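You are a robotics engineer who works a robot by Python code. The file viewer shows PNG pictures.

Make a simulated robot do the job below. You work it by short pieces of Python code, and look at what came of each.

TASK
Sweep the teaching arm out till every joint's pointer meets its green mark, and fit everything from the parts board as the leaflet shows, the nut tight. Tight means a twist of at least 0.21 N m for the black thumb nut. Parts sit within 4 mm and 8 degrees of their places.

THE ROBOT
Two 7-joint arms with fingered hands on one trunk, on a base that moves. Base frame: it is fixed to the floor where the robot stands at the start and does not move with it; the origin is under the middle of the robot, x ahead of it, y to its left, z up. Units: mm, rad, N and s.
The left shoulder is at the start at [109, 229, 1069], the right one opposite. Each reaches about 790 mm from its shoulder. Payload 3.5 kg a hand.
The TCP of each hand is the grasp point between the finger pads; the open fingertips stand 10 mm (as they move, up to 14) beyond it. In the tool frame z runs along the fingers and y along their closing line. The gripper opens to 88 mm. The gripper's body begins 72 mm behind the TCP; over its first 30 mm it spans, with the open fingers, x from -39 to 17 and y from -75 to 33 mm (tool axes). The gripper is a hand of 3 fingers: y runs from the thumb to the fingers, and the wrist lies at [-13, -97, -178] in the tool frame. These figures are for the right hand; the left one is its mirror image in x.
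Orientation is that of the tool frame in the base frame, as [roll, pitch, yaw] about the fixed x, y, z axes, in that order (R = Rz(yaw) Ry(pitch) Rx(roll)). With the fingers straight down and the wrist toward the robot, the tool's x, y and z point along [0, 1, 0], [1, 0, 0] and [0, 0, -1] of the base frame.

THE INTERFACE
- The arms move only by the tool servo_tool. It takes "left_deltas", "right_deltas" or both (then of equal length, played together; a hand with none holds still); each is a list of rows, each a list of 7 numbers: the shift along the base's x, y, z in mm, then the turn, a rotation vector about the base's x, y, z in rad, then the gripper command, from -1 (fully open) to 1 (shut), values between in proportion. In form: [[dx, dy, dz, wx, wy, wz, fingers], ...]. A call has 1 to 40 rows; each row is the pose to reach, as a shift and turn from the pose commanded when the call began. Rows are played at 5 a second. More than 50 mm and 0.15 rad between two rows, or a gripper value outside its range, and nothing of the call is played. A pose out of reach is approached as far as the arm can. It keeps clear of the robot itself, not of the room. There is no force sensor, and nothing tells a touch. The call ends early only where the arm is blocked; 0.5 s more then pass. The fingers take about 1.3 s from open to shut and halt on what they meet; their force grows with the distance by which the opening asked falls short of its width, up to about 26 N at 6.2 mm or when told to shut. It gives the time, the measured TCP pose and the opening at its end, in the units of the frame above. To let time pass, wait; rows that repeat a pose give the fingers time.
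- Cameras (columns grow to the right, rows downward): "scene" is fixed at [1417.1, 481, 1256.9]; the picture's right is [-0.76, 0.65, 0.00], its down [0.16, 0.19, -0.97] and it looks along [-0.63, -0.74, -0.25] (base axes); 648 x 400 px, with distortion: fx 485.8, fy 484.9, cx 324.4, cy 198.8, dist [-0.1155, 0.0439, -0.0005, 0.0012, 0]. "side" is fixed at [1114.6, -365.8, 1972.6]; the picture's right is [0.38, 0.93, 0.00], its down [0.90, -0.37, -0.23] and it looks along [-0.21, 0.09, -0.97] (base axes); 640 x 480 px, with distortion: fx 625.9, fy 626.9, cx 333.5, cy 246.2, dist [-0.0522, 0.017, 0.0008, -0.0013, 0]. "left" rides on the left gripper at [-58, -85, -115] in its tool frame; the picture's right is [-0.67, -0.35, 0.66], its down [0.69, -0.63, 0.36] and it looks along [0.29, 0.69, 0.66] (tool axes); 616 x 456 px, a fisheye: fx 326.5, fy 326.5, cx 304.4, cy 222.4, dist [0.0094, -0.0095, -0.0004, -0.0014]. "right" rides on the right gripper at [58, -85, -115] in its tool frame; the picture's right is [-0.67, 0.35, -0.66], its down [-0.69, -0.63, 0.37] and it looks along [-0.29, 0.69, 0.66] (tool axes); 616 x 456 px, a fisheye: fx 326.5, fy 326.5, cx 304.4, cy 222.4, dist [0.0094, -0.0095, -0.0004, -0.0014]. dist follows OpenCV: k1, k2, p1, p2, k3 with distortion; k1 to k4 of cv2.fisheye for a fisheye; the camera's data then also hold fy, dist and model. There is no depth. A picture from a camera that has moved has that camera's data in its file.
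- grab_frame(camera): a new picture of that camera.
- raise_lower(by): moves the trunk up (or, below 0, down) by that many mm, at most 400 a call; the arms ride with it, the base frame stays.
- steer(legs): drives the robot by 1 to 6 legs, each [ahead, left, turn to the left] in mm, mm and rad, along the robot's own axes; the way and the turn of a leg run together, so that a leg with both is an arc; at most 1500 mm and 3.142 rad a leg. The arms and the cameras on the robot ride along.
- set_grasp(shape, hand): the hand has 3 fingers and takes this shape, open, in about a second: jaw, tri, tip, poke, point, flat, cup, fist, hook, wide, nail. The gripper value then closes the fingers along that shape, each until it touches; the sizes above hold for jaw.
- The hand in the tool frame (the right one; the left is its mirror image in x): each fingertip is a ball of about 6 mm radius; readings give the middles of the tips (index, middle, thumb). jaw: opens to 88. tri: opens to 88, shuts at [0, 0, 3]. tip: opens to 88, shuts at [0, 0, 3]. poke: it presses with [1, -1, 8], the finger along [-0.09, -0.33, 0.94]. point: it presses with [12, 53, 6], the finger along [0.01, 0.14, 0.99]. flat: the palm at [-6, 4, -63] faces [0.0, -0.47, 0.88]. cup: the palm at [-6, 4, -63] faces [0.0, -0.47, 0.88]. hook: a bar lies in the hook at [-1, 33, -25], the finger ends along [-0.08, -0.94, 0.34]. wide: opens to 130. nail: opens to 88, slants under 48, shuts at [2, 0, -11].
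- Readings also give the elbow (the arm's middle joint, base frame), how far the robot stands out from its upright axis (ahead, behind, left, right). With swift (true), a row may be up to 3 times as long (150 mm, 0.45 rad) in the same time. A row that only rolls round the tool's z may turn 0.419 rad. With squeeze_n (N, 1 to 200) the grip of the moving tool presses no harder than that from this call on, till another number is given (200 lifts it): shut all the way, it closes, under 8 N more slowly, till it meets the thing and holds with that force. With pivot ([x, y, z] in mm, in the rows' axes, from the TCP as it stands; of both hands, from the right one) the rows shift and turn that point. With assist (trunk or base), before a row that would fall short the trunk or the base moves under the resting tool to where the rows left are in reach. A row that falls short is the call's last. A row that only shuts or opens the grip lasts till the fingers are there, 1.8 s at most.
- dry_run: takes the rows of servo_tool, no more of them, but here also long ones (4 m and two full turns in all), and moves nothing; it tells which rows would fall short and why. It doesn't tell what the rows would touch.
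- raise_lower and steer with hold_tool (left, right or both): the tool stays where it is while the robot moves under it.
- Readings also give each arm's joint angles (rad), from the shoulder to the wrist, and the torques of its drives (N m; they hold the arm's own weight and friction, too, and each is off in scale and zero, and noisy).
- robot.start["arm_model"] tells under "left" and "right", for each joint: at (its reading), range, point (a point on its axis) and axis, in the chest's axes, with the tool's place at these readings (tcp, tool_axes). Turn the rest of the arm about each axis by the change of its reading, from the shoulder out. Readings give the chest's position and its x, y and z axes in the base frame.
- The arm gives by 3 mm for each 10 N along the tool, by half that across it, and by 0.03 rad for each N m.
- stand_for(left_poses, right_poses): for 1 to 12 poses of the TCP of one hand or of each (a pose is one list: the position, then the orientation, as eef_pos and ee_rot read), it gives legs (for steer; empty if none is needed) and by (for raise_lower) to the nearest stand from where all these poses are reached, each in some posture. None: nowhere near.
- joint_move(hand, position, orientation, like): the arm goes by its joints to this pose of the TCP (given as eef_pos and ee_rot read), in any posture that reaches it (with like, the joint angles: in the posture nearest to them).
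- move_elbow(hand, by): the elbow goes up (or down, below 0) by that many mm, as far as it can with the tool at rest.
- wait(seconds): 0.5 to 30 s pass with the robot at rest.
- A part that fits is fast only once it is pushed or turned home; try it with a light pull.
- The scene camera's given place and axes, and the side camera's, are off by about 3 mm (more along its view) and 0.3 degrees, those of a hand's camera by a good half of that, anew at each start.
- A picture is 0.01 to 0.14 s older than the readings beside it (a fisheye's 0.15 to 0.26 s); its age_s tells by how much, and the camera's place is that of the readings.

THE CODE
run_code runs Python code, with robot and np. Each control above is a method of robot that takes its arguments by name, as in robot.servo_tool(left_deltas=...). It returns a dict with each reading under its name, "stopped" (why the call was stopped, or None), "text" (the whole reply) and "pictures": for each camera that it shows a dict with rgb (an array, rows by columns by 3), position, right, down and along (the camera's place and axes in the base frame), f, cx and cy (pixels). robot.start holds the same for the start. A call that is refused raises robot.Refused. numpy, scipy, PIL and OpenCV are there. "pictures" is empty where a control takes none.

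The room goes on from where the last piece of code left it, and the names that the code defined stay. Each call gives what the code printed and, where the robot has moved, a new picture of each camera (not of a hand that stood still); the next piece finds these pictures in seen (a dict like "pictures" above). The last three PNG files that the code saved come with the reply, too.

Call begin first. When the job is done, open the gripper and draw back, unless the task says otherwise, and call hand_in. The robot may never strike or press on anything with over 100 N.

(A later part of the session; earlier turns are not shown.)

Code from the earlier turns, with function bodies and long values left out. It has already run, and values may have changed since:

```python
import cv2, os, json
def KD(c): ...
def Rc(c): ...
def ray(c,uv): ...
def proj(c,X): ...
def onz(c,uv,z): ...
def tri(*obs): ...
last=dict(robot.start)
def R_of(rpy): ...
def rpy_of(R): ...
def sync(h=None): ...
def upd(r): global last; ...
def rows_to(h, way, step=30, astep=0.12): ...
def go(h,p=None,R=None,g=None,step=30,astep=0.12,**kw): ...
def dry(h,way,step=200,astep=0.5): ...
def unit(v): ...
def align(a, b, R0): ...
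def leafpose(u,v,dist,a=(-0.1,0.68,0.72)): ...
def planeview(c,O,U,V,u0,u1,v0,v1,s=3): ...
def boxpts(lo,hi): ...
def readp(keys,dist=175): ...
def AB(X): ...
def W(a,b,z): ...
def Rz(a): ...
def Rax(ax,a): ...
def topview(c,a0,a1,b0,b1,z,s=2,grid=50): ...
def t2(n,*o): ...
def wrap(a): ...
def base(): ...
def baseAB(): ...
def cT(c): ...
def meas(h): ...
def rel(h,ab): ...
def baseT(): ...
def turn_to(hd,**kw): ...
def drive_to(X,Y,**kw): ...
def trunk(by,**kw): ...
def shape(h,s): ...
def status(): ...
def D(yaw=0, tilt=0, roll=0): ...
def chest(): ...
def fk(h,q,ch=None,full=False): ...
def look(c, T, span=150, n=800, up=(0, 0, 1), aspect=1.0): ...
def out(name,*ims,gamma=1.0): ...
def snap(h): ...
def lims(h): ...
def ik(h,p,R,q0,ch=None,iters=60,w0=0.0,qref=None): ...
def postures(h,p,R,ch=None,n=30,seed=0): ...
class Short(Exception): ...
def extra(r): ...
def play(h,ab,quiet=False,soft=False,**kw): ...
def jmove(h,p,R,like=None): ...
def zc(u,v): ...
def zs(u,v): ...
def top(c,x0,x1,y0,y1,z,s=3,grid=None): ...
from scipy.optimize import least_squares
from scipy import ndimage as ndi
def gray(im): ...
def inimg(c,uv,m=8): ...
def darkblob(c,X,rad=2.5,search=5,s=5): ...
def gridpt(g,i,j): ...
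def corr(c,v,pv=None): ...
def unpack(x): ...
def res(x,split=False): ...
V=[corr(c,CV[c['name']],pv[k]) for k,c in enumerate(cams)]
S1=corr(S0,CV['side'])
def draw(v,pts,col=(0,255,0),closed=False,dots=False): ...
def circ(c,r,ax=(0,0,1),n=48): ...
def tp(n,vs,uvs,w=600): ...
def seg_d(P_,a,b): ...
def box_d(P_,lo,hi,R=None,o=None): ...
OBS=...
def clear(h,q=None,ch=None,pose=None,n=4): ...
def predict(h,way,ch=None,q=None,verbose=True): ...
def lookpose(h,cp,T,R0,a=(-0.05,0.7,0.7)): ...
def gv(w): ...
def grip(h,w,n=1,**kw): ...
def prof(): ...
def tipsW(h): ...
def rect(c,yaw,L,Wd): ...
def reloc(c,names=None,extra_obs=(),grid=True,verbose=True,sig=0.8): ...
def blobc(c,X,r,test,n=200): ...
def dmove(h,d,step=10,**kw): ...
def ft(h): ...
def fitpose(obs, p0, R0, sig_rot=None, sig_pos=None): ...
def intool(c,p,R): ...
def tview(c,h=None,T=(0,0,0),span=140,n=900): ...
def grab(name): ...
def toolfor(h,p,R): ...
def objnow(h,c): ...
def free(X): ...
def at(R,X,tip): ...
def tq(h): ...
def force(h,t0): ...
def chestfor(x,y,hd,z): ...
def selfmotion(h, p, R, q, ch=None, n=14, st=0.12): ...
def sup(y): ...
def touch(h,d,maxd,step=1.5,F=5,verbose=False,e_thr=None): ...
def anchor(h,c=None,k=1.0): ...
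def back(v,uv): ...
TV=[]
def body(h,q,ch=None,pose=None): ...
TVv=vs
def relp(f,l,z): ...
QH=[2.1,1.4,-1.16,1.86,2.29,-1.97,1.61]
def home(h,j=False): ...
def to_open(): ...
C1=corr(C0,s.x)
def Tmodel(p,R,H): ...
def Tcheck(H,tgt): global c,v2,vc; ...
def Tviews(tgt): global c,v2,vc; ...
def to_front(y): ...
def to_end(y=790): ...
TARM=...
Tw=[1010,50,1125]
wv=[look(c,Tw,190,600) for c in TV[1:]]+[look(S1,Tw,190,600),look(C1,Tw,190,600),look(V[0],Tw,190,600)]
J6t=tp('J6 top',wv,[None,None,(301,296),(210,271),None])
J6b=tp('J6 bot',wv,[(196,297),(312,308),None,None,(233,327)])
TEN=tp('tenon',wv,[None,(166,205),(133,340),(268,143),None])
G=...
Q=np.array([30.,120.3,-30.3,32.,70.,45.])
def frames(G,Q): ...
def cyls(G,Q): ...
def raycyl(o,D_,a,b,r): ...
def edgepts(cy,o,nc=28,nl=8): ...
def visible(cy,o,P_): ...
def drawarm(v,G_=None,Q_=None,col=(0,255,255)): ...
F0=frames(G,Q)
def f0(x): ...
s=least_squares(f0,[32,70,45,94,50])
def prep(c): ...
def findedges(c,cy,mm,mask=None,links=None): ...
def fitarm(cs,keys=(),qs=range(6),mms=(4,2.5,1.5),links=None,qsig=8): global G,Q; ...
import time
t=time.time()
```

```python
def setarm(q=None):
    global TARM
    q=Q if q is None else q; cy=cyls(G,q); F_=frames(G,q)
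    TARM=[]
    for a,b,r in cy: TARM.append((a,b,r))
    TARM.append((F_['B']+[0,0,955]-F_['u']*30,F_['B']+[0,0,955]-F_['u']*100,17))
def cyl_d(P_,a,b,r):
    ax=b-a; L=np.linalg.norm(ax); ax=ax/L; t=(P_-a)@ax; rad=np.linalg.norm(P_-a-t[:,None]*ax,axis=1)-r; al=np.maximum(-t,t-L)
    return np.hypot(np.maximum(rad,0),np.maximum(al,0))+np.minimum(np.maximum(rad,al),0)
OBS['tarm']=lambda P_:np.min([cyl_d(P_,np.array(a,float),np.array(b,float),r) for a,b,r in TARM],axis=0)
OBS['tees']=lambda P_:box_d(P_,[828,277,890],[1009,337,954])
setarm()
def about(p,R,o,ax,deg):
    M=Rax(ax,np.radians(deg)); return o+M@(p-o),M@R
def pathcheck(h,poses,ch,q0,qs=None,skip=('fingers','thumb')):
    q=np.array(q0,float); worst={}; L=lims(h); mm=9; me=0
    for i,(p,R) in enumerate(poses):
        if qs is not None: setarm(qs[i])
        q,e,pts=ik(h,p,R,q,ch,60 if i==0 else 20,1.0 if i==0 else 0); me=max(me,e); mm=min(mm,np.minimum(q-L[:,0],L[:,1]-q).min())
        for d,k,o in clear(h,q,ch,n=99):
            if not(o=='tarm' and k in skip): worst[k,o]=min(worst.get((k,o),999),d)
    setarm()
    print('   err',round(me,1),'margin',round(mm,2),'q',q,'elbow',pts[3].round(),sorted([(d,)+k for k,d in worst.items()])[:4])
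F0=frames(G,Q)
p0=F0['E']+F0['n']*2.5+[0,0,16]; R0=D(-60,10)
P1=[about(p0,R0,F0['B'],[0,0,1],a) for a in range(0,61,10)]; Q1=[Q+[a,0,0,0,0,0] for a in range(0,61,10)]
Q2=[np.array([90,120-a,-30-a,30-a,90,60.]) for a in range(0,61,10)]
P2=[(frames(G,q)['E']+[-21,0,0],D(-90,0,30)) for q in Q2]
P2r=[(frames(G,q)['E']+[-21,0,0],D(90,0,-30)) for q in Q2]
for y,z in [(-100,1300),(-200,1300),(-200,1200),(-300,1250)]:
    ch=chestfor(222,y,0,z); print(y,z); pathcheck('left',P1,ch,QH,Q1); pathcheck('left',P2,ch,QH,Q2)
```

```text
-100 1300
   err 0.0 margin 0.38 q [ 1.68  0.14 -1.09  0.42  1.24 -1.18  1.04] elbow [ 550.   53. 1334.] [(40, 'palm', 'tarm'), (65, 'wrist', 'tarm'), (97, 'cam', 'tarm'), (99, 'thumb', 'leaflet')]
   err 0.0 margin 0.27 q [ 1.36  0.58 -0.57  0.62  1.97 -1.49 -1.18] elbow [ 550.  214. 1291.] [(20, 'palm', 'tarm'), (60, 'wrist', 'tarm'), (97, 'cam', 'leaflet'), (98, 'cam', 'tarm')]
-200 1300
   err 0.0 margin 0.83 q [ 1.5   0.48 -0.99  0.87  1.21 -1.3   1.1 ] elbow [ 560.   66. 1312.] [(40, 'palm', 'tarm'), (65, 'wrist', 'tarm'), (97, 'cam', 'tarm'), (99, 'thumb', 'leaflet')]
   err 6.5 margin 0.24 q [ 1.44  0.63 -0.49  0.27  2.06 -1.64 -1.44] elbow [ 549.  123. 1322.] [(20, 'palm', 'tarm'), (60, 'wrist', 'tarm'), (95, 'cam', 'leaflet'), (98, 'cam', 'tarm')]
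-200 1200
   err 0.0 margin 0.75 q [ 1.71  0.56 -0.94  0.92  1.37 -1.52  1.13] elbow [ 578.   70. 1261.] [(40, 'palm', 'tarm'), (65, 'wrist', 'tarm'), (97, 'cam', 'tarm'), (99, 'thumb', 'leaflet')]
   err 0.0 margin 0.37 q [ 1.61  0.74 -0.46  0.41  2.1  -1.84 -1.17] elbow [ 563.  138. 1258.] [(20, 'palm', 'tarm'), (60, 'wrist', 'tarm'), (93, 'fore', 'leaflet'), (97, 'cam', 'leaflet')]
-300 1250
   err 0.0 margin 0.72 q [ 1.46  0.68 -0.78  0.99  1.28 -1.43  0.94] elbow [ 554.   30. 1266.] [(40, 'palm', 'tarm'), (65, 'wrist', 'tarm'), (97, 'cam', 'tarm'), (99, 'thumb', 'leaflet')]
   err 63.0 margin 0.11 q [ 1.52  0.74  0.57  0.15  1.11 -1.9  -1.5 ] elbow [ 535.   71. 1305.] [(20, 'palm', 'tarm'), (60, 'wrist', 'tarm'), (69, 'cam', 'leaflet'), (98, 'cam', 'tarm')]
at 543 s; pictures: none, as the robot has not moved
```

```python
home('left'); to_open(); to_front(-130); status()
go('left',p0+[-30,20,150],R0,-1,step=40); anchor('left')
go('left',p0+[0,0,45],R0,step=20)
c=reloc(snap('left'),['w2','nut']); anchor('left',c,0.8); print(clear('left'))
out('a',drawarm(look(c,F0['E'],200,900)),look(grab('scene'),F0['E']+[0,0,30],250,900),gamma=0.7)
```

```text
left at [1081.66  352.34 1388.5 ] err [ 1.18 -1.25  0.4 ] rerr [0.22 0.34 0.07] w 21.6 t 544.8
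base [ 864.42 1095.67  -92.17]
base [ 402.45 1116.57  -92.34]
base [ 125.6  1001.78  -91.77]
base [ 123.88 1000.87    0.48]
base [129.32 435.04  -0.27]
base [129.32 435.04  -0.04]
base [ 127.54 -133.17    0.08]
base [ 223.11 -133.61    0.08]
left [ 663.53   84.83 1386.8 ] w 21.6 jaw elbow [ 389.79  312.99 1441.8 ] q [2.251, 1.414, -1.395, 1.848, 2.267, -1.82, 1.522]
right [ 660.51 -347.94 1381.7 ] w 72.3 jaw elbow [ 407.48 -582.9  1428.9 ] q [2.122, 1.396, -1.223, 1.876, 2.262, -1.915, 1.595]
base [ 223.11 -133.61    0.08] chest [ 214.06 -133.59 1244.8 ] [-319.0, 135.0]
left at [ 813.49  -28.86 1350.8 ] err [-3.66 -2.89  2.18] rerr [ 0.1  -0.07 -0.01] w 80.6 t 569.4
left at [ 846.49  -43.58 1242.  ] err [-0.66  2.39 -1.62] rerr [-0.3   0.16 -0.01] w 80.6 t 571.2
reloc n 10 [-0.01  0.03 -0.13] [ 0.02 -0.01 -0.01] rms 0.12840000329833343 tcp [ 846.86  -43.32 1241.84] tcp-cmd [-0.29  2.65 -1.78]
[(18, 'thumb', 'tarm'), (27, 'fingers', 'tarm'), (86, 'palm', 'tarm'), (106, 'thumb', 'leaflet')]
at 574 s; pictures: scene, right, left, side, a.png
```

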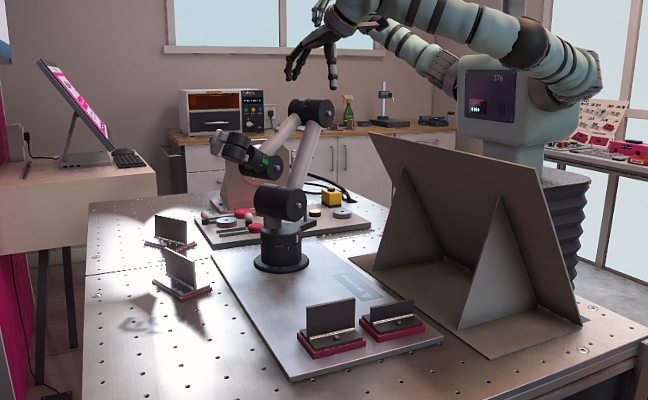

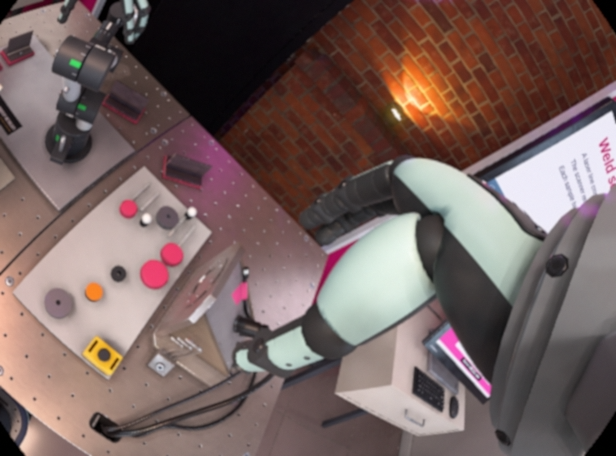

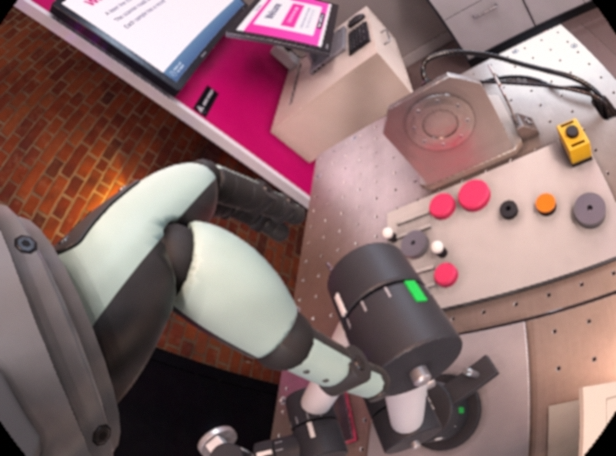

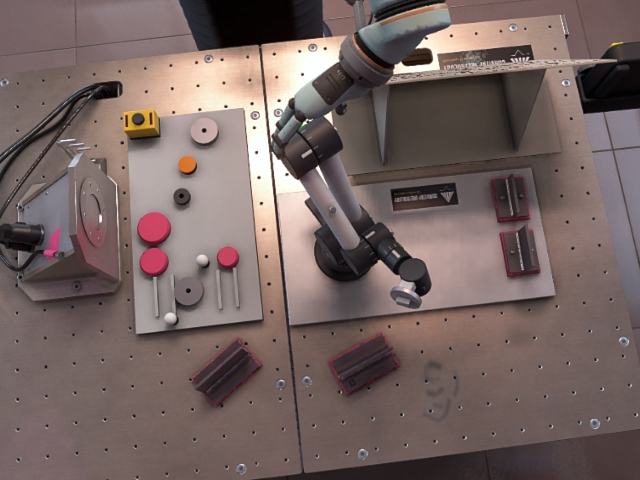

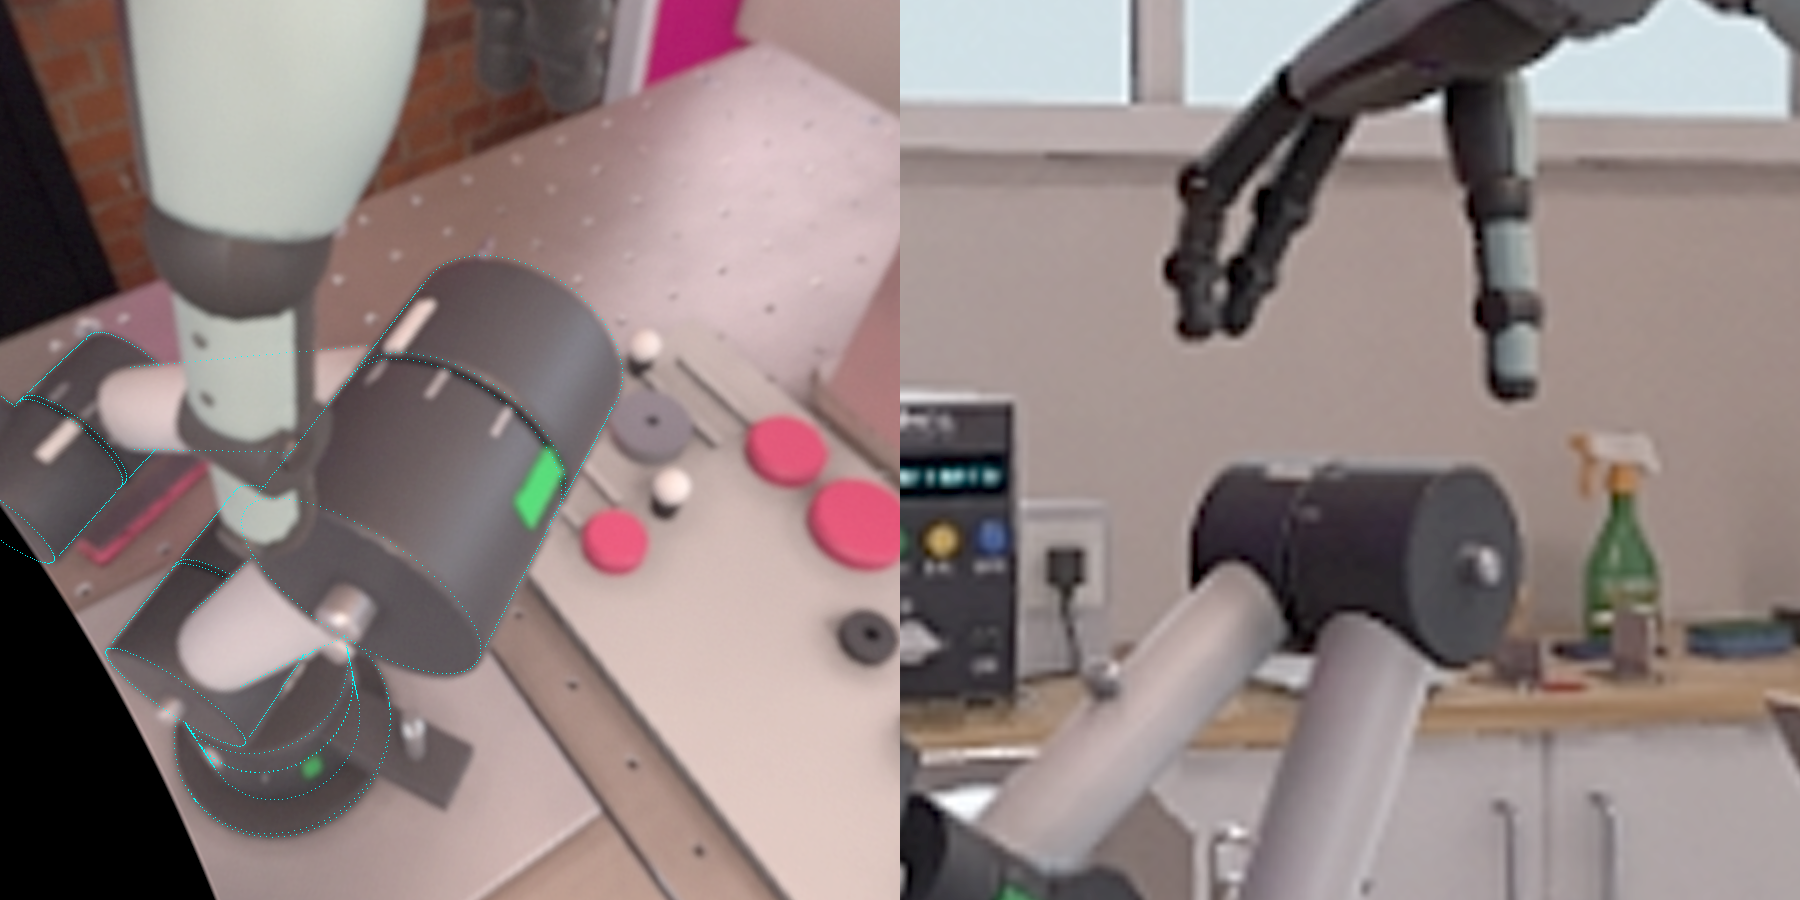

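```python
status()
print(ft('left'))
print(Q)
print(G)
import inspect
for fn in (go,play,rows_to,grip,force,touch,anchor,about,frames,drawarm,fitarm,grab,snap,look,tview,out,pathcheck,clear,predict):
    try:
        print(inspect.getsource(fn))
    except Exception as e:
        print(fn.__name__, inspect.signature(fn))
```

```text
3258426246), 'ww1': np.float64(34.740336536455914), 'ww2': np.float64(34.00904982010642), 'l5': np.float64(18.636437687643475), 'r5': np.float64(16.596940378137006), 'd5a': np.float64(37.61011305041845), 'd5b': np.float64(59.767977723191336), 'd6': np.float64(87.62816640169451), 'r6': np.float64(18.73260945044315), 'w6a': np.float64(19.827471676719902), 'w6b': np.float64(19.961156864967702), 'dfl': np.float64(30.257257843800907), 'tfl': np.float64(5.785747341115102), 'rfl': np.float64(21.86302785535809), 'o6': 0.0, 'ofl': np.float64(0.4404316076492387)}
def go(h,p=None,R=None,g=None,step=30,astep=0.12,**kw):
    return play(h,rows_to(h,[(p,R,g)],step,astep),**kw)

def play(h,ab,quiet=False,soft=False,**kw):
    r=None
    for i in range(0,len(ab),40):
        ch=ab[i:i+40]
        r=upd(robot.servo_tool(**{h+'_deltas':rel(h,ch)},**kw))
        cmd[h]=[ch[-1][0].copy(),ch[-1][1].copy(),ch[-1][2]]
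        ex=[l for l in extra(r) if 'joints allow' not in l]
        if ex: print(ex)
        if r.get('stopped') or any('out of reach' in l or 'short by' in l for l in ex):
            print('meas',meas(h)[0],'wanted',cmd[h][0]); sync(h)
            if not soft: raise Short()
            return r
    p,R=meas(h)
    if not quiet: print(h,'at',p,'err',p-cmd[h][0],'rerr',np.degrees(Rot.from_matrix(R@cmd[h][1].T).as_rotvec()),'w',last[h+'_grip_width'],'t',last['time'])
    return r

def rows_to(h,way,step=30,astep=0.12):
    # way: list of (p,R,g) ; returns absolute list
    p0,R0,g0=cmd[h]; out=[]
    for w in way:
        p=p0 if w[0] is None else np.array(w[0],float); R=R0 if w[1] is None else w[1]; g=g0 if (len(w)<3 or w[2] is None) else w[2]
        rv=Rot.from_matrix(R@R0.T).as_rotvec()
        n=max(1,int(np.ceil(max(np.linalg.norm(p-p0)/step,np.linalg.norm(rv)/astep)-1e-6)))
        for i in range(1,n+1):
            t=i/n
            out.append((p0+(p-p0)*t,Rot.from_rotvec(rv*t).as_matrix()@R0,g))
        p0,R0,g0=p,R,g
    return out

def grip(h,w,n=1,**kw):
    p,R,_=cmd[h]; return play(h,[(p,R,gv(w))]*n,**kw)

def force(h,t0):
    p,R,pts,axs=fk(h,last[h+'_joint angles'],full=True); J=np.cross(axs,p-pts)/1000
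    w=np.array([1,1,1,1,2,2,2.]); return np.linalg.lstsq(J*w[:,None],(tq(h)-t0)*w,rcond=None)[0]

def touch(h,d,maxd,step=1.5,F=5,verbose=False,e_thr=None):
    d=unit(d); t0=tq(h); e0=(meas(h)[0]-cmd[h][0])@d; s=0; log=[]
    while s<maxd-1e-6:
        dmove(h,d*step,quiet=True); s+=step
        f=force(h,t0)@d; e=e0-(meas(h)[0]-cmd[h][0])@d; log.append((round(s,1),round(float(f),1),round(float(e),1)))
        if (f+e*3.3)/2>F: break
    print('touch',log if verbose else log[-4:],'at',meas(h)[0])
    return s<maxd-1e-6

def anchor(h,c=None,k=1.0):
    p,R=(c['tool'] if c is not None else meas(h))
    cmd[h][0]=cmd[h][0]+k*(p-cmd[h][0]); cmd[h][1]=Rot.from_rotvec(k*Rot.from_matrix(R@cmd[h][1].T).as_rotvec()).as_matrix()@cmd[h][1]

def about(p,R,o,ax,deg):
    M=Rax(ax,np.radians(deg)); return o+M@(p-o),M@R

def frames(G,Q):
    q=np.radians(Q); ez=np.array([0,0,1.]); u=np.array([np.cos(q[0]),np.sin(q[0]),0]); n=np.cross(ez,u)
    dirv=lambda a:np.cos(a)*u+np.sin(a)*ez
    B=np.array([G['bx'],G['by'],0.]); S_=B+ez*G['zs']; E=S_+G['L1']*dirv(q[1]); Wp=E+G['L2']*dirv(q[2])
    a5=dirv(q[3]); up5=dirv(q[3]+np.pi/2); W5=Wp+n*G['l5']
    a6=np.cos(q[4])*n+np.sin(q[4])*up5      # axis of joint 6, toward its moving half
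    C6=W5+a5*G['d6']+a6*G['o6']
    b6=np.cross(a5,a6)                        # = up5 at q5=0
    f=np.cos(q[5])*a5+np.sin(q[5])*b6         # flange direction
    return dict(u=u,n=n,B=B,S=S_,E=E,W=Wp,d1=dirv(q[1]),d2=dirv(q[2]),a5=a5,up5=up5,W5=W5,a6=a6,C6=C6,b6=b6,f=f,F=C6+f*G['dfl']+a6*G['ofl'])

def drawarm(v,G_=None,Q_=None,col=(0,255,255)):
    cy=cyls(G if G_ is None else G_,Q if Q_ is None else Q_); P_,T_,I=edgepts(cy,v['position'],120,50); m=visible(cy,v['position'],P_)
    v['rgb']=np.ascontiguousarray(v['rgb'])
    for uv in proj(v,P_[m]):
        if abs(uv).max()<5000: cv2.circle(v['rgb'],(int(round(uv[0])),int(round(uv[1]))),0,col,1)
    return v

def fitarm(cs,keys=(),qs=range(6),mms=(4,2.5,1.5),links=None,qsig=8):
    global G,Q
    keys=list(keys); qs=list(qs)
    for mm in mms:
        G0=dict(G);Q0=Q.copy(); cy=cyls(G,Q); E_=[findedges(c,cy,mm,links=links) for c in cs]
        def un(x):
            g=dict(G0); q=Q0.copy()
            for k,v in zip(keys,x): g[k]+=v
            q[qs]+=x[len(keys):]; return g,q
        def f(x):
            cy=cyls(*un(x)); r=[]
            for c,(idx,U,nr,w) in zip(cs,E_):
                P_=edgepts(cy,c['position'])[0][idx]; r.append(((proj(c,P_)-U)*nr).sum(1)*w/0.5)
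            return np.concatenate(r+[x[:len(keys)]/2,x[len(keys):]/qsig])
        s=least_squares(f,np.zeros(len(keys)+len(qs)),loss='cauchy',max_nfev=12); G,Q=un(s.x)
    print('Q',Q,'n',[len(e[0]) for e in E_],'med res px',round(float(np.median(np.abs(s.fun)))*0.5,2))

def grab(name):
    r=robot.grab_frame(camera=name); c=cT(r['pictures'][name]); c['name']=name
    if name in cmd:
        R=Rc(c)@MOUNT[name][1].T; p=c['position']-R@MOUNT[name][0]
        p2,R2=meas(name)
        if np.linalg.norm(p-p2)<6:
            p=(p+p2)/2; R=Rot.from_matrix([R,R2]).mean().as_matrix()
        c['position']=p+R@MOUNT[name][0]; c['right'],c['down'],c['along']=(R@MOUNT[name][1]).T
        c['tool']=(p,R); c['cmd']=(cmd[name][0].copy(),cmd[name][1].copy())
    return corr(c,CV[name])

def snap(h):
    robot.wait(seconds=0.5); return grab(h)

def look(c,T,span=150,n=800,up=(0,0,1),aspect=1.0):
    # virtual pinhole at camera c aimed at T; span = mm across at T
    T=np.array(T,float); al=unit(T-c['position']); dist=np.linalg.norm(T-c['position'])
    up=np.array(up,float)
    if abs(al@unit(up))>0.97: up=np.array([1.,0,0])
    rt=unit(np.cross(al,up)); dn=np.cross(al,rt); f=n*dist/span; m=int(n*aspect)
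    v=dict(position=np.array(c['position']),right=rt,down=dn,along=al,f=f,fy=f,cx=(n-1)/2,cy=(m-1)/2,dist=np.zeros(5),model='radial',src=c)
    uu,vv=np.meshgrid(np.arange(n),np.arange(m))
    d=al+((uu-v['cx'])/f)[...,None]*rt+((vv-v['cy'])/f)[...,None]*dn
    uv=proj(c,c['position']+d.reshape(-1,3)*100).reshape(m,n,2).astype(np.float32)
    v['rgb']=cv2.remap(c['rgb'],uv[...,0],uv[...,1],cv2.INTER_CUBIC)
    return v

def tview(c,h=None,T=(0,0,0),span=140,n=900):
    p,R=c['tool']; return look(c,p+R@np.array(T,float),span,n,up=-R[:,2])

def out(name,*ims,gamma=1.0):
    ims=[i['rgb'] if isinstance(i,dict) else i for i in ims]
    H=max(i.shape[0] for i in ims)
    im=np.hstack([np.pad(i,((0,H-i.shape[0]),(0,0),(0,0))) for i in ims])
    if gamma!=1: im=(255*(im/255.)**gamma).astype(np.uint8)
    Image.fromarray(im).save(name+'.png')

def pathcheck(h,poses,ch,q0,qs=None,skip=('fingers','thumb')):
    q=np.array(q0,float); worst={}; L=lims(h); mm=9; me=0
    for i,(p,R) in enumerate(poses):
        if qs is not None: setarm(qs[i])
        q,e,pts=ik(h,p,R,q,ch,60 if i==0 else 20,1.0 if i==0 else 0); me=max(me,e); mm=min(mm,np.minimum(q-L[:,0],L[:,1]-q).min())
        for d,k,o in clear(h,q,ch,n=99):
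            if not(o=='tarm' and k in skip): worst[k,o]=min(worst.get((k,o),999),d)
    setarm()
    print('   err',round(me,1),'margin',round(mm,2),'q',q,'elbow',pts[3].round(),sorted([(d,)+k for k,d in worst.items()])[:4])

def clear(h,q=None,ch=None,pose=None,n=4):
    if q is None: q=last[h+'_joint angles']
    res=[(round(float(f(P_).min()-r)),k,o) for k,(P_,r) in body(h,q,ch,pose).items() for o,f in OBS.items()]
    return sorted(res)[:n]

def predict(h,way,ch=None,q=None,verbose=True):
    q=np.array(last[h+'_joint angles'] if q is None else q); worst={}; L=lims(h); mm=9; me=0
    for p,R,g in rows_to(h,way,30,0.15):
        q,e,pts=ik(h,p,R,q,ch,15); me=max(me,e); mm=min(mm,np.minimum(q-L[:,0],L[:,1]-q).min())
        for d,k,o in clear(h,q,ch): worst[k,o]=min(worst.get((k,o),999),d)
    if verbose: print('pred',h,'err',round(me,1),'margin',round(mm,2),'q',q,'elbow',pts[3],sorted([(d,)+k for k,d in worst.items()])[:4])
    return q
at 574 s; pictures: none, as the robot has not moved
```

```python
status()
print(ft('left'))
print(Q)
print({k:round(float(v),1) for k,v in G.items()})
print('p0',p0,'R0',R0)
cl=grab('left'); cs=grab('scene'); cd=grab('side')
out('a',cl,cs)
out('b',cd)
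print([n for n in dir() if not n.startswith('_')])
```

```text
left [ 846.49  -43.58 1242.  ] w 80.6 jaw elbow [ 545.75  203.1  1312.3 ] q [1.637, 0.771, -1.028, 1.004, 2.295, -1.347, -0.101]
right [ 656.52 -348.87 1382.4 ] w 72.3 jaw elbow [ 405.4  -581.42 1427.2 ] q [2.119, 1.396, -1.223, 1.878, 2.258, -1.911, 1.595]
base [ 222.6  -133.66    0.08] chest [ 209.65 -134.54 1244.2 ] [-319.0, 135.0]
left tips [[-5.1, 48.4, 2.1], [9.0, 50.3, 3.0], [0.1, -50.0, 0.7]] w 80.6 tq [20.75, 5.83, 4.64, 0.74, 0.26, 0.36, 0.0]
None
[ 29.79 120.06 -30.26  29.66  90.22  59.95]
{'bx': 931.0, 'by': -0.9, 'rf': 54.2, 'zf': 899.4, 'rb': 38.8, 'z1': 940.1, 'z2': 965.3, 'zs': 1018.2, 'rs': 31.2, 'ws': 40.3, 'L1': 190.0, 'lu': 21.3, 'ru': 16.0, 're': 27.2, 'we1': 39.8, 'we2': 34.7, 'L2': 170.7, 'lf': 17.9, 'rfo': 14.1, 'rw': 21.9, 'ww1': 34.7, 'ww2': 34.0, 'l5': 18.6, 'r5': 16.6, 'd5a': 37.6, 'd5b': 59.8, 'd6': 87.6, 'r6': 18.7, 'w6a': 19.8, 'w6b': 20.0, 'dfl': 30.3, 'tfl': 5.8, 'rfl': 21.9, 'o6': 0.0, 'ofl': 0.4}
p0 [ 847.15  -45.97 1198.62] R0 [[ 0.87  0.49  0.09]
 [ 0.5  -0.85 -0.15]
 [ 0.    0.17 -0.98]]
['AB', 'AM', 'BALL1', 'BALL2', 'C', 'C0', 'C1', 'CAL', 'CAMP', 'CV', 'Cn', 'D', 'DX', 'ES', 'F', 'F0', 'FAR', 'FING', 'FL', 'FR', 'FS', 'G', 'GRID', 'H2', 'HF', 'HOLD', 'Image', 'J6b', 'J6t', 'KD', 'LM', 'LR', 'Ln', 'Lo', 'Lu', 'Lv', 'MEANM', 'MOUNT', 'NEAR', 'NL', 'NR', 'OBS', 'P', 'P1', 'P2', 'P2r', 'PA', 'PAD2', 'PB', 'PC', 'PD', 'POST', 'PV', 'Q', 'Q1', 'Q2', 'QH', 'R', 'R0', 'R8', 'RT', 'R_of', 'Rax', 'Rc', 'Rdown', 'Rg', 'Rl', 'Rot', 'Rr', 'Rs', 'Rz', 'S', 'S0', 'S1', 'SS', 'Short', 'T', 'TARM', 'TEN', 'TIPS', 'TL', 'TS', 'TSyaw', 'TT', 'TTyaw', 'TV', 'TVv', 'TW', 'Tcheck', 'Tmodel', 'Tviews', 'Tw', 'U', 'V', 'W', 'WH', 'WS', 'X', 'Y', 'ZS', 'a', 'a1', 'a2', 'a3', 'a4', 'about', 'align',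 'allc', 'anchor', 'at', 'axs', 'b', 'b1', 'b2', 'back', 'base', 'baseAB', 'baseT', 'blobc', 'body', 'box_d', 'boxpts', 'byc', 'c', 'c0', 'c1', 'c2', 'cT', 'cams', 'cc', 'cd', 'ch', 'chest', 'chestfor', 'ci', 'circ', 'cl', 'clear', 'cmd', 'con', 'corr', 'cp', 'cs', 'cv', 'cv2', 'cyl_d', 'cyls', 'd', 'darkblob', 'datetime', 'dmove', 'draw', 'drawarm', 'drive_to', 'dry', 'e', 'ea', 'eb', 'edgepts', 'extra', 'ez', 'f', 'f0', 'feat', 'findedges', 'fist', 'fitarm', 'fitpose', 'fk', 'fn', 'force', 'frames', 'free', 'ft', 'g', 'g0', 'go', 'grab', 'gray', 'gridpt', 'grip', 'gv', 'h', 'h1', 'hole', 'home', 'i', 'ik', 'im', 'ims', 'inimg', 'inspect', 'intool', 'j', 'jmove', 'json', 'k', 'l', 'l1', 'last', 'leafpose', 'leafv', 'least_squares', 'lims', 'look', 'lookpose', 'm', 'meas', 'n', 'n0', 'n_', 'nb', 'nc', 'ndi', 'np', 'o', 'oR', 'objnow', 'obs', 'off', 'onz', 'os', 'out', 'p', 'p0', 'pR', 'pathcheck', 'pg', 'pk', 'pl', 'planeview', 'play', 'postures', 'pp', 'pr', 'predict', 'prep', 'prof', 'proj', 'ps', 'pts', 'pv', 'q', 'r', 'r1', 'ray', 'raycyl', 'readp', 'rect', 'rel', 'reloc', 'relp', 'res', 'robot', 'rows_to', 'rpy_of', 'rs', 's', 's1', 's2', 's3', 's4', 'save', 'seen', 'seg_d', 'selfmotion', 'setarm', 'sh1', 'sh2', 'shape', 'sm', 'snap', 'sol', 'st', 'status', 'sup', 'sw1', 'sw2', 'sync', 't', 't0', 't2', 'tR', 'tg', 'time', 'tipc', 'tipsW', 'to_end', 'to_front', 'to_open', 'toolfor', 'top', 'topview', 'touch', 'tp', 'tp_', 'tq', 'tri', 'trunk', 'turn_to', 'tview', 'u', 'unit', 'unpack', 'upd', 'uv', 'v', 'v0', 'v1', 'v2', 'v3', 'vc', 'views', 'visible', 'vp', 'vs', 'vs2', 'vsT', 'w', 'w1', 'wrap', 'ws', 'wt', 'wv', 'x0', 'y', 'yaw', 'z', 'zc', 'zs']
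at 576 s; pictures: a.png, b.png
```

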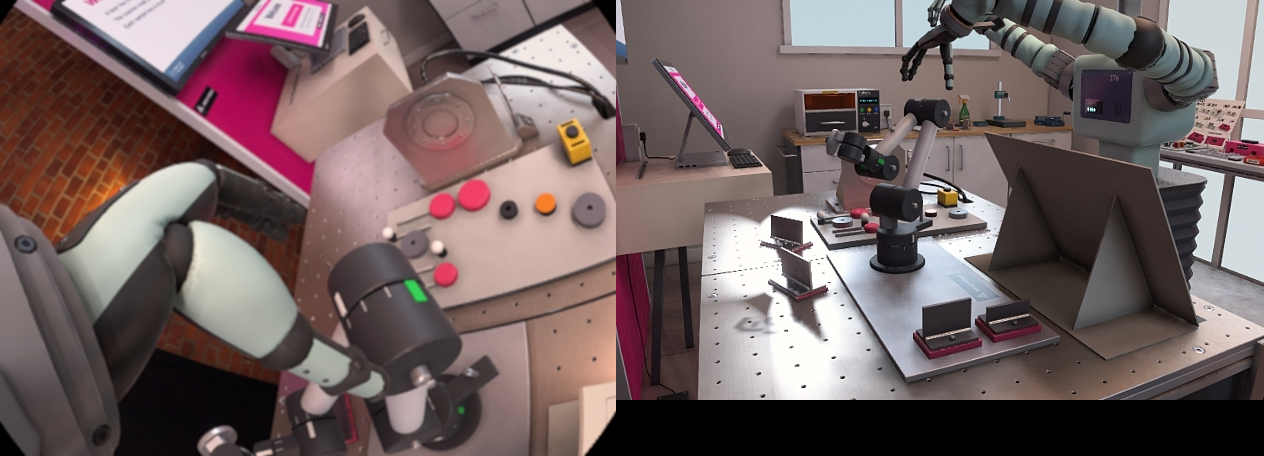

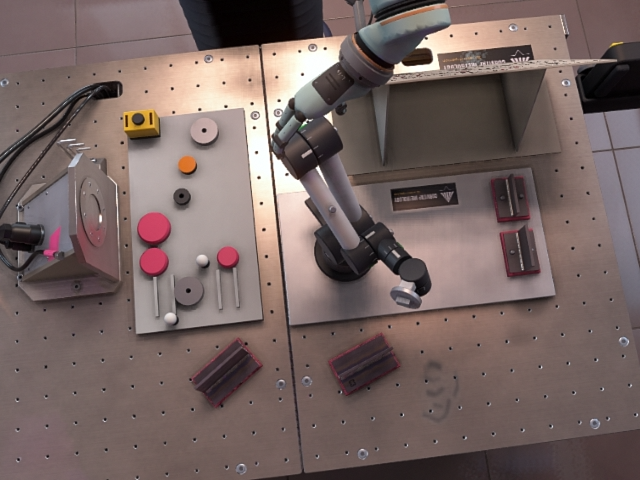

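```python
F=frames(G,Q)
ch=chestfor(222.6,-133.66,0,1244.2)
for tilt in (0,5,10):
    R_=D(-60,tilt); p_=F['E']+2.5*F['n']+[0,0,17]
    tips=[p_+R_@np.array(t) for t in ([-5,43.5,2.5],[9,43.5,3],[0,-43.5,1.2])]
    print(tilt,[np.round([(t-F['E'])@F['u'],(t-F['E'])@F['n'],(t-F['E'])[2]],1) for t in tips])
    Ps=[about(p_,R_,F['B'],np.array([0,0,1.]),a) for a in range(0,61,10)]
    pathcheck('left',Ps,ch,last['left_joint angles'],[Q+np.array([a,0,0,0,0,0]) for a in range(0,61,10)])
```

```text
0 [array([ -4.8, -41. ,  14.5]), array([  9.2, -41. ,  14. ]), array([-0.2, 46. , 15.8])]
   err 26.5 margin 0.39 q [ 1.78  0.25 -1.02  0.43  1.47 -1.47  0.99] elbow [ 561.   41. 1311.] [(32, 'palm', 'tarm'), (69, 'wrist', 'tarm'), (84, 'thumb', 'leaflet'), (99, 'cam', 'tarm')]
5 [array([ -4.8, -41.1,  18.3]), array([  9.2, -41.1,  17.8]), array([-0.2, 45.7, 12. ])]
   err 0.0 margin 0.33 q [ 1.81  0.22 -1.09  0.37  1.47 -1.34  0.94] elbow [ 558.   30. 1314.] [(40, 'palm', 'tarm'), (69, 'wrist', 'tarm'), (82, 'thumb', 'leaflet'), (100, 'cam', 'tarm')]
10 [array([ -4.8, -40.8,  22.1]), array([  9.2, -40.8,  21.6]), array([-0.2, 45.1,  8.3])]
   err 0.0 margin 0.64 q [ 1.73  0.35 -1.11  0.68  1.36 -1.34  1.13] elbow [ 566.   72. 1304.] [(41, 'palm', 'tarm'), (66, 'wrist', 'tarm'), (80, 'thumb', 'leaflet'), (98, 'cam', 'tarm')]
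at 576 s; pictures: none, as the robot has not moved
```

```python
R0=D(-60,6.5); p0=F['E']+2.5*F['n']+[0,0,18.5]
go('left',p0+[0,0,30],R0)
t0=tq('left')
go('left',p0+[0,0,12],step=10); print(force('left',t0))
go('left',p0,step=6); print(force('left',t0))
cl=snap('left'); cs=grab('scene'); cd=grab('side')
out('a',look(cl,F['E'],220,600),look(cs,F['E'],220,600),look(cd,F['E'],220,600))
```

```text
left at [ 846.21  -46.99 1231.7 ] err [-0.94 -1.02  0.58] rerr [ 0.1  -0.07  0.1 ] w 80.6 t 579.1
left at [ 845.51  -46.36 1214.7 ] err [-1.64 -0.39  1.58] rerr [ 0.   -0.13  0.1 ] w 80.6 t 580.0
[-0.88  1.09  0.73]
left at [ 846.41  -46.62 1200.5 ] err [-0.73 -0.65 -0.62] rerr [ 0.   -0.13  0.1 ] w 80.6 t 580.9
[-0.51  0.85  0.48]
at 582 s; pictures: scene, left, side, a.png
```

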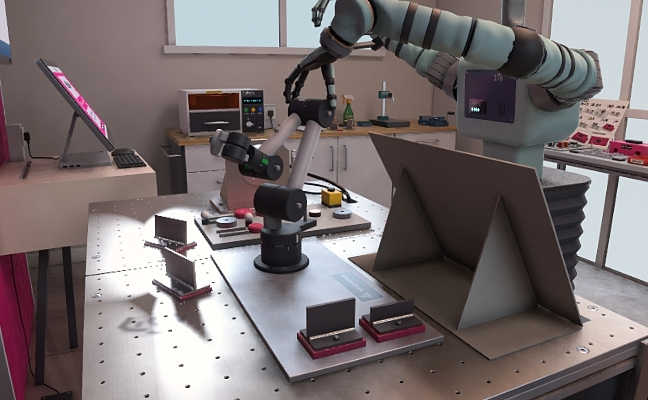

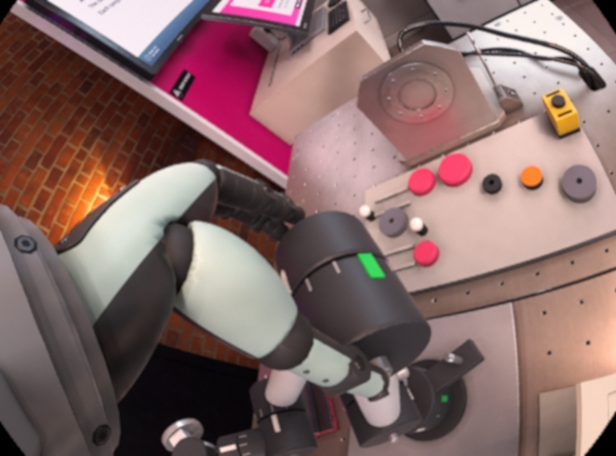

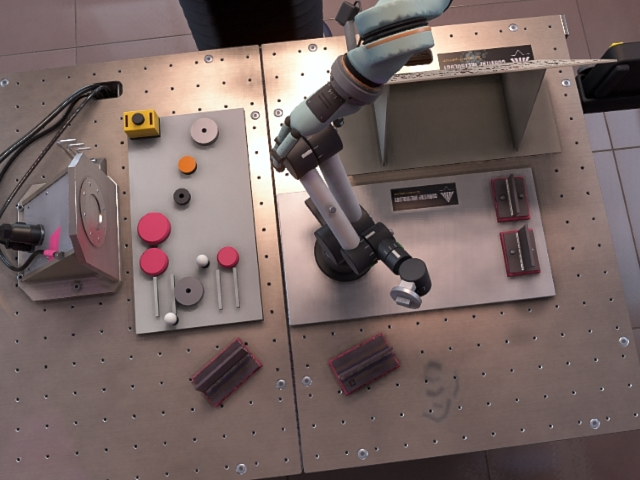

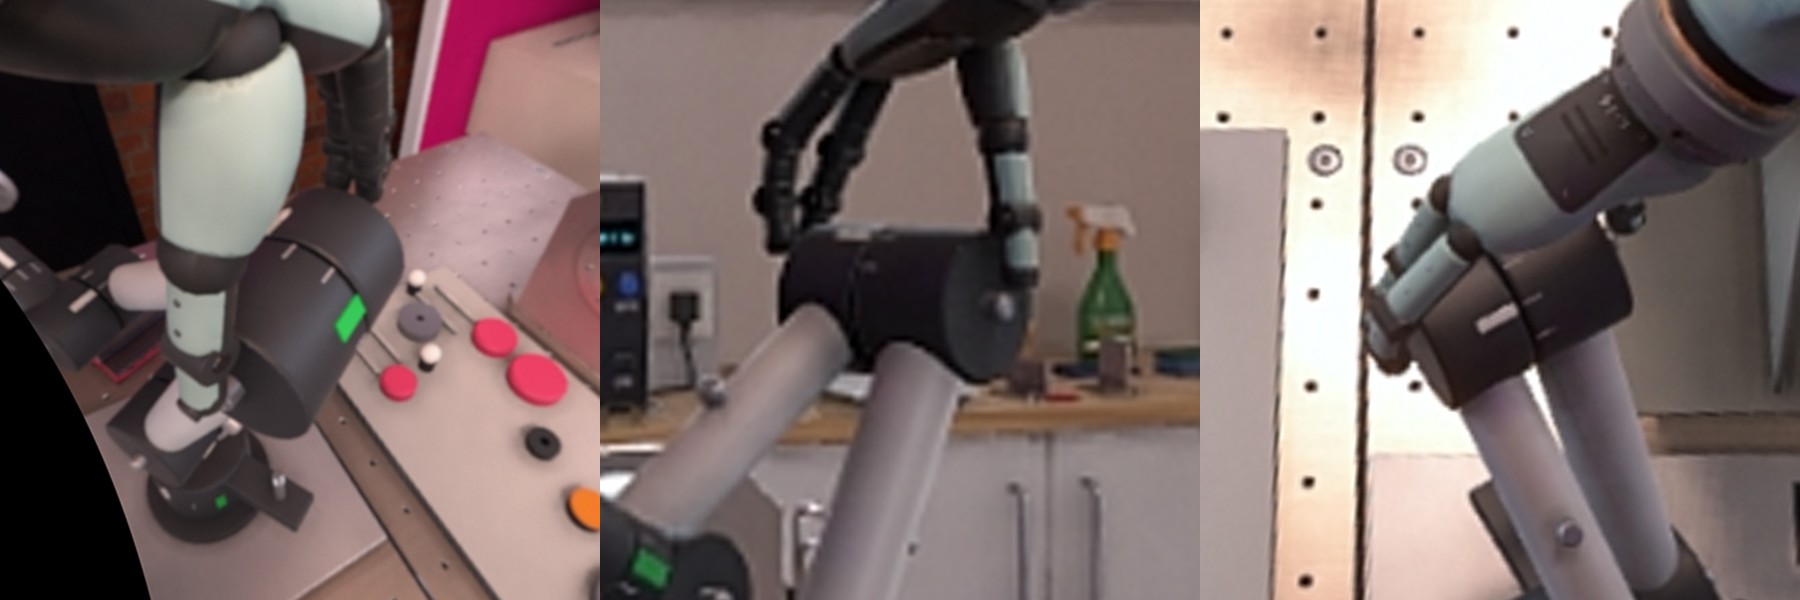

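```python
p0=p0-[0,0,1.5]
go('left',p0)
t0=tq('left')
grip('left',60,2,squeeze_n=14); ft('left'); print(force('left',t0))
t0=tq('left'); ez=np.array([0,0,1.])
def sweep(h,p0,R0,o,ax,angs,Fmax=25,t0=None):
    for a in angs:
        p,R=about(p0,R0,o,ax,a); go(h,p,R,quiet=True)
        f=force(h,t0); pm,Rm=meas(h); rad=pm-o-ax*((pm-o)@ax); tg=unit(np.cross(ax,rad))
        print(a,'F',f.round(1),'Ft',round(f@tg,1),'err',(pm-p).round(1),'et',round((pm-p)@tg,1),'w',last[h+'_grip_width'])
        if np.linalg.norm(pm-p)*4>Fmax+8: print('STOP'); break
sweep('left',p0,R0,F['B'],ez,[2,4,6,9,12,15],t0=t0)
cl=snap('left'); cs=grab('scene'); cd=grab('side')
out('a',look(cl,F['E'],220,600),look(cs,F['S'],420,600),look(cd,F['S'],420,600))
```

```text
left at [ 846.59  -46.15 1199.7 ] err [-0.56 -0.18  0.08] rerr [ 0.   -0.13  0.1 ] w 80.6 t 584.5
left at [ 846.58  -46.47 1199.6 ] err [-0.57 -0.5  -0.02] rerr [0.38 0.02 0.16] w 70.7 t 586.0
left tips [[-4.9, 40.5, 3.8], [10.4, 42.0, 3.2], [-0.2, -41.5, 2.7]] w 70.7 tq [20.03, 6.71, 4.48, 0.42, 0.1, 0.58, 0.02]
[ 0.26  0.66 -0.05]
2 F [ 4.3 -3.5  1.5] Ft 5.2 err [-1.2  1.5  0.6] et -1.9 w 69.9
4 F [ 6.9 -7.1  0.5] Ft 9.6 err [-2.5  2.7  0.1] et -3.6 w 70.2
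6 F [  8.6 -10.8   1.3] Ft 13.6 err [-1.9  6.  -0.3] et -6.1 w 70.5
9 F [ 10.3 -15.    0.7] Ft 18.1 err [-3.9  6.3 -0.3] et -7.4 w 70.2
12 F [  6.5 -12.8  -2.2] Ft 14.2 err [-3.1  5.7 -0.1] et -6.4 w 69.9
15 F [  6.3 -12.1  -1.8] Ft 13.3 err [-3.1  5.  -0.3] et -5.8 w 69.3
at 590 s; pictures: scene, right, left, side, a.png
```

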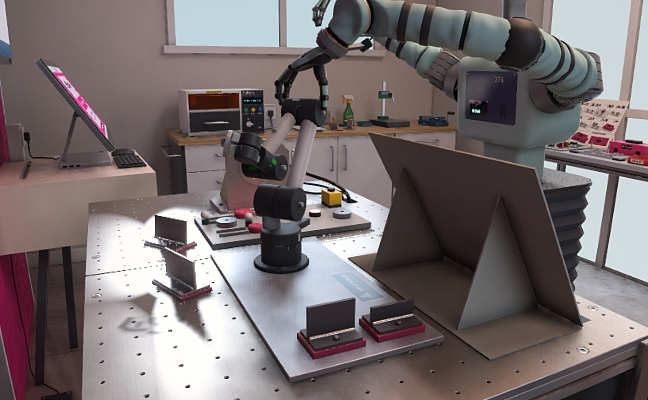

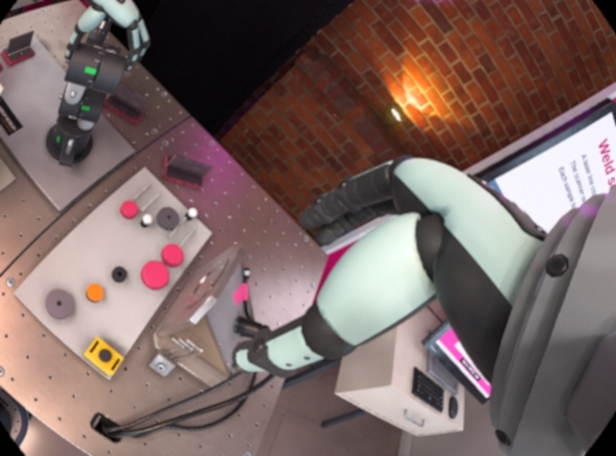

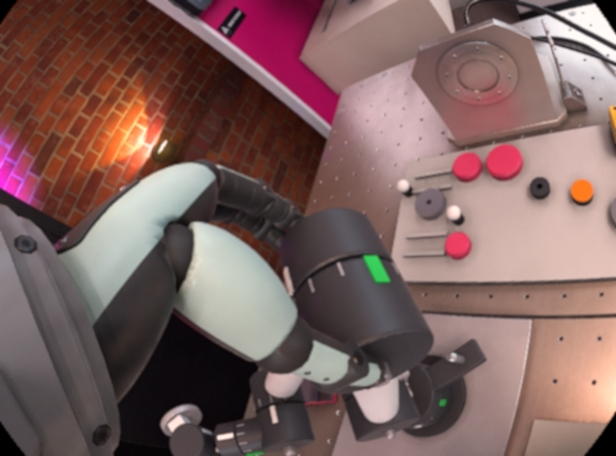

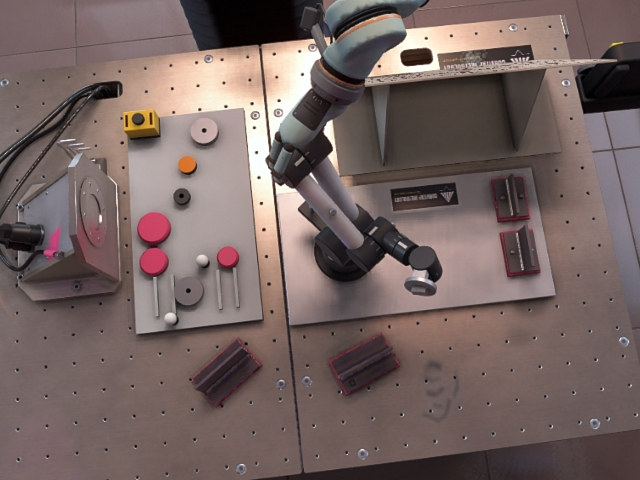

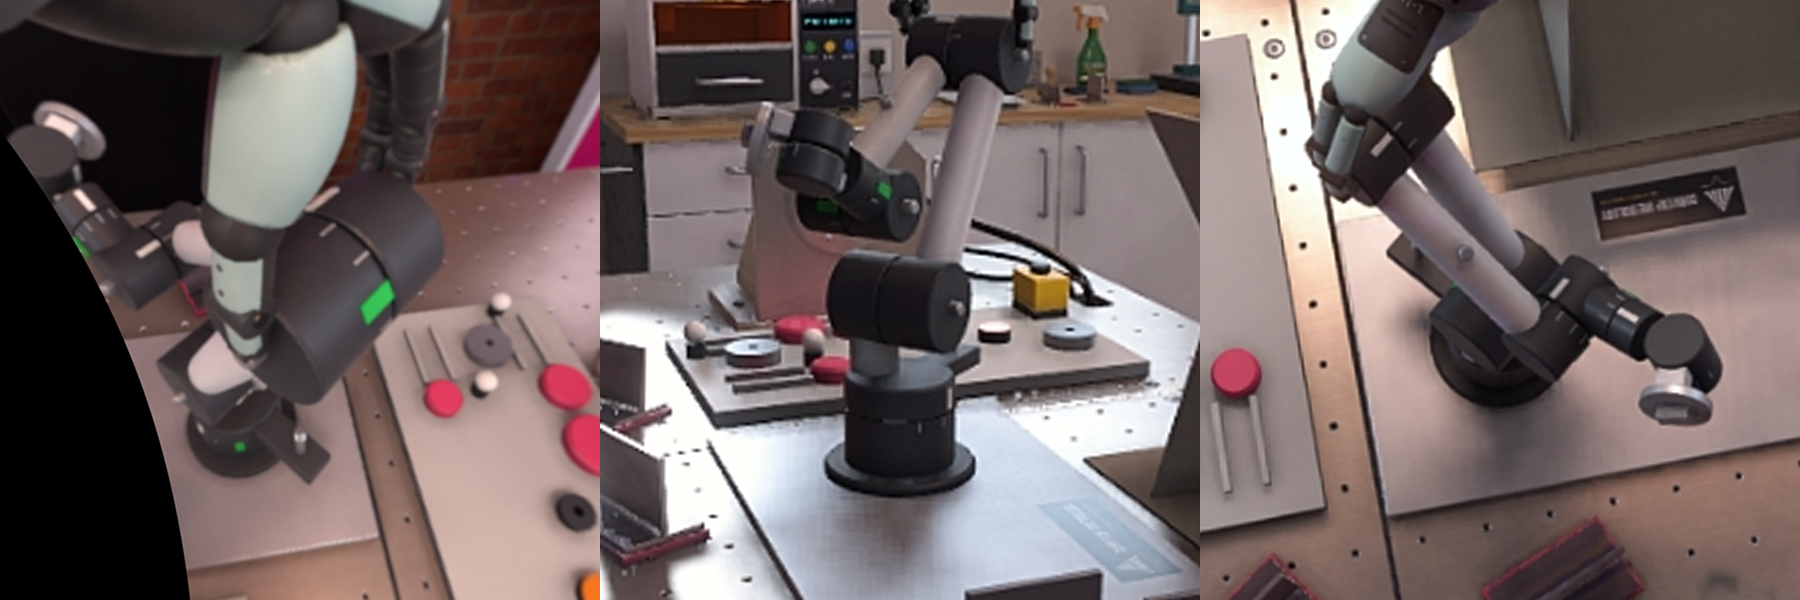

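```python
sweep('left',p0,R0,F['B'],ez,[19,23,26,28,30,32,34,37,40,44,48,52,55,57,59,60,61],t0=t0)
cl=snap('left'); cs=grab('scene'); cd=grab('side')
Q[0]=88
fitarm([cs,cd],qs=[0])
Sx=frames(G,Q)
out('a',look(cl,F['B']+[0,0,940],160,600),drawarm(look(cs,F['S'],420,600)),drawarm(look(cd,F['S'],420,600)))
```

```text
19 F [  8.1 -10.1  -0.9] Ft 12.9 err [-2.2  4.  -0.2] et -4.4 w 70.4
23 F [ 10.4 -10.1  -0.3] Ft 14.5 err [-1.6  2.6  0.1] et -3.0 w 70.5
26 F [11.5 -9.   0.7] Ft 14.6 err [-2.1  3.2  0.8] et -3.6 w 69.8
28 F [10.8 -8.6 -0.4] Ft 13.8 err [-2.5  4.4 -0.2] et -4.6 w 69.3
30 F [ 8.6 -6.9 -0.4] Ft 11.0 err [-2.4  2.1  0.5] et -3.2 w 69.4
32 F [ 8.  -5.8  1.2] Ft 9.8 err [-1.2  2.5 -0.4] et -2.3 w 69.3
34 F [14.3 -8.1  1.6] Ft 16.4 err [-3.   2.4  0.3] et -3.8 w 69.3
37 F [16.8 -8.4  3.7] Ft 18.8 err [-3.3  3.9  0.7] et -4.7 w 70.6
40 F [16.3 -8.3  2.4] Ft 18.3 err [-3.2  3.3  0.6] et -4.3 w 69.4
44 F [13.1 -7.8  1. ] Ft 15.0 err [-2.7  1.4  0.6] et -3.0 w 68.9
48 F [12.  -5.9  2.8] Ft 13.2 err [-4.5  1.4  0.2] et -4.7 w 68.9
52 F [11.7 -5.4  4.3] Ft 12.6 err [-4.3  2.6  1. ] et -4.8 w 68.9
55 F [ 9.4 -3.3  5.6] Ft 9.8 err [-3.7  0.7  1.2] et -3.8 w 69.0
57 F [10.8 -3.3  5.6] Ft 11.1 err [-4.2  1.1  0.1] et -4.3 w 69.0
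59 F [ 9.6 -2.8  5.1] Ft 9.8 err [-3.3  0.4  0.7] et -3.3 w 69.0
60 F [ 8.1 -2.5  3.2] Ft 8.3 err [-3.4  0.8 -0.2] et -3.4 w 69.1
61 F [ 6.3 -1.5  3. ] Ft 6.3 err [-0.8  0.9  0.6] et -0.8 w 69.8
Q [ 88.85 120.06 -30.26  29.66  90.22  59.95] n [597, 581] med res px 0.35
at 602 s; pictures: scene, left, side, a.png
```

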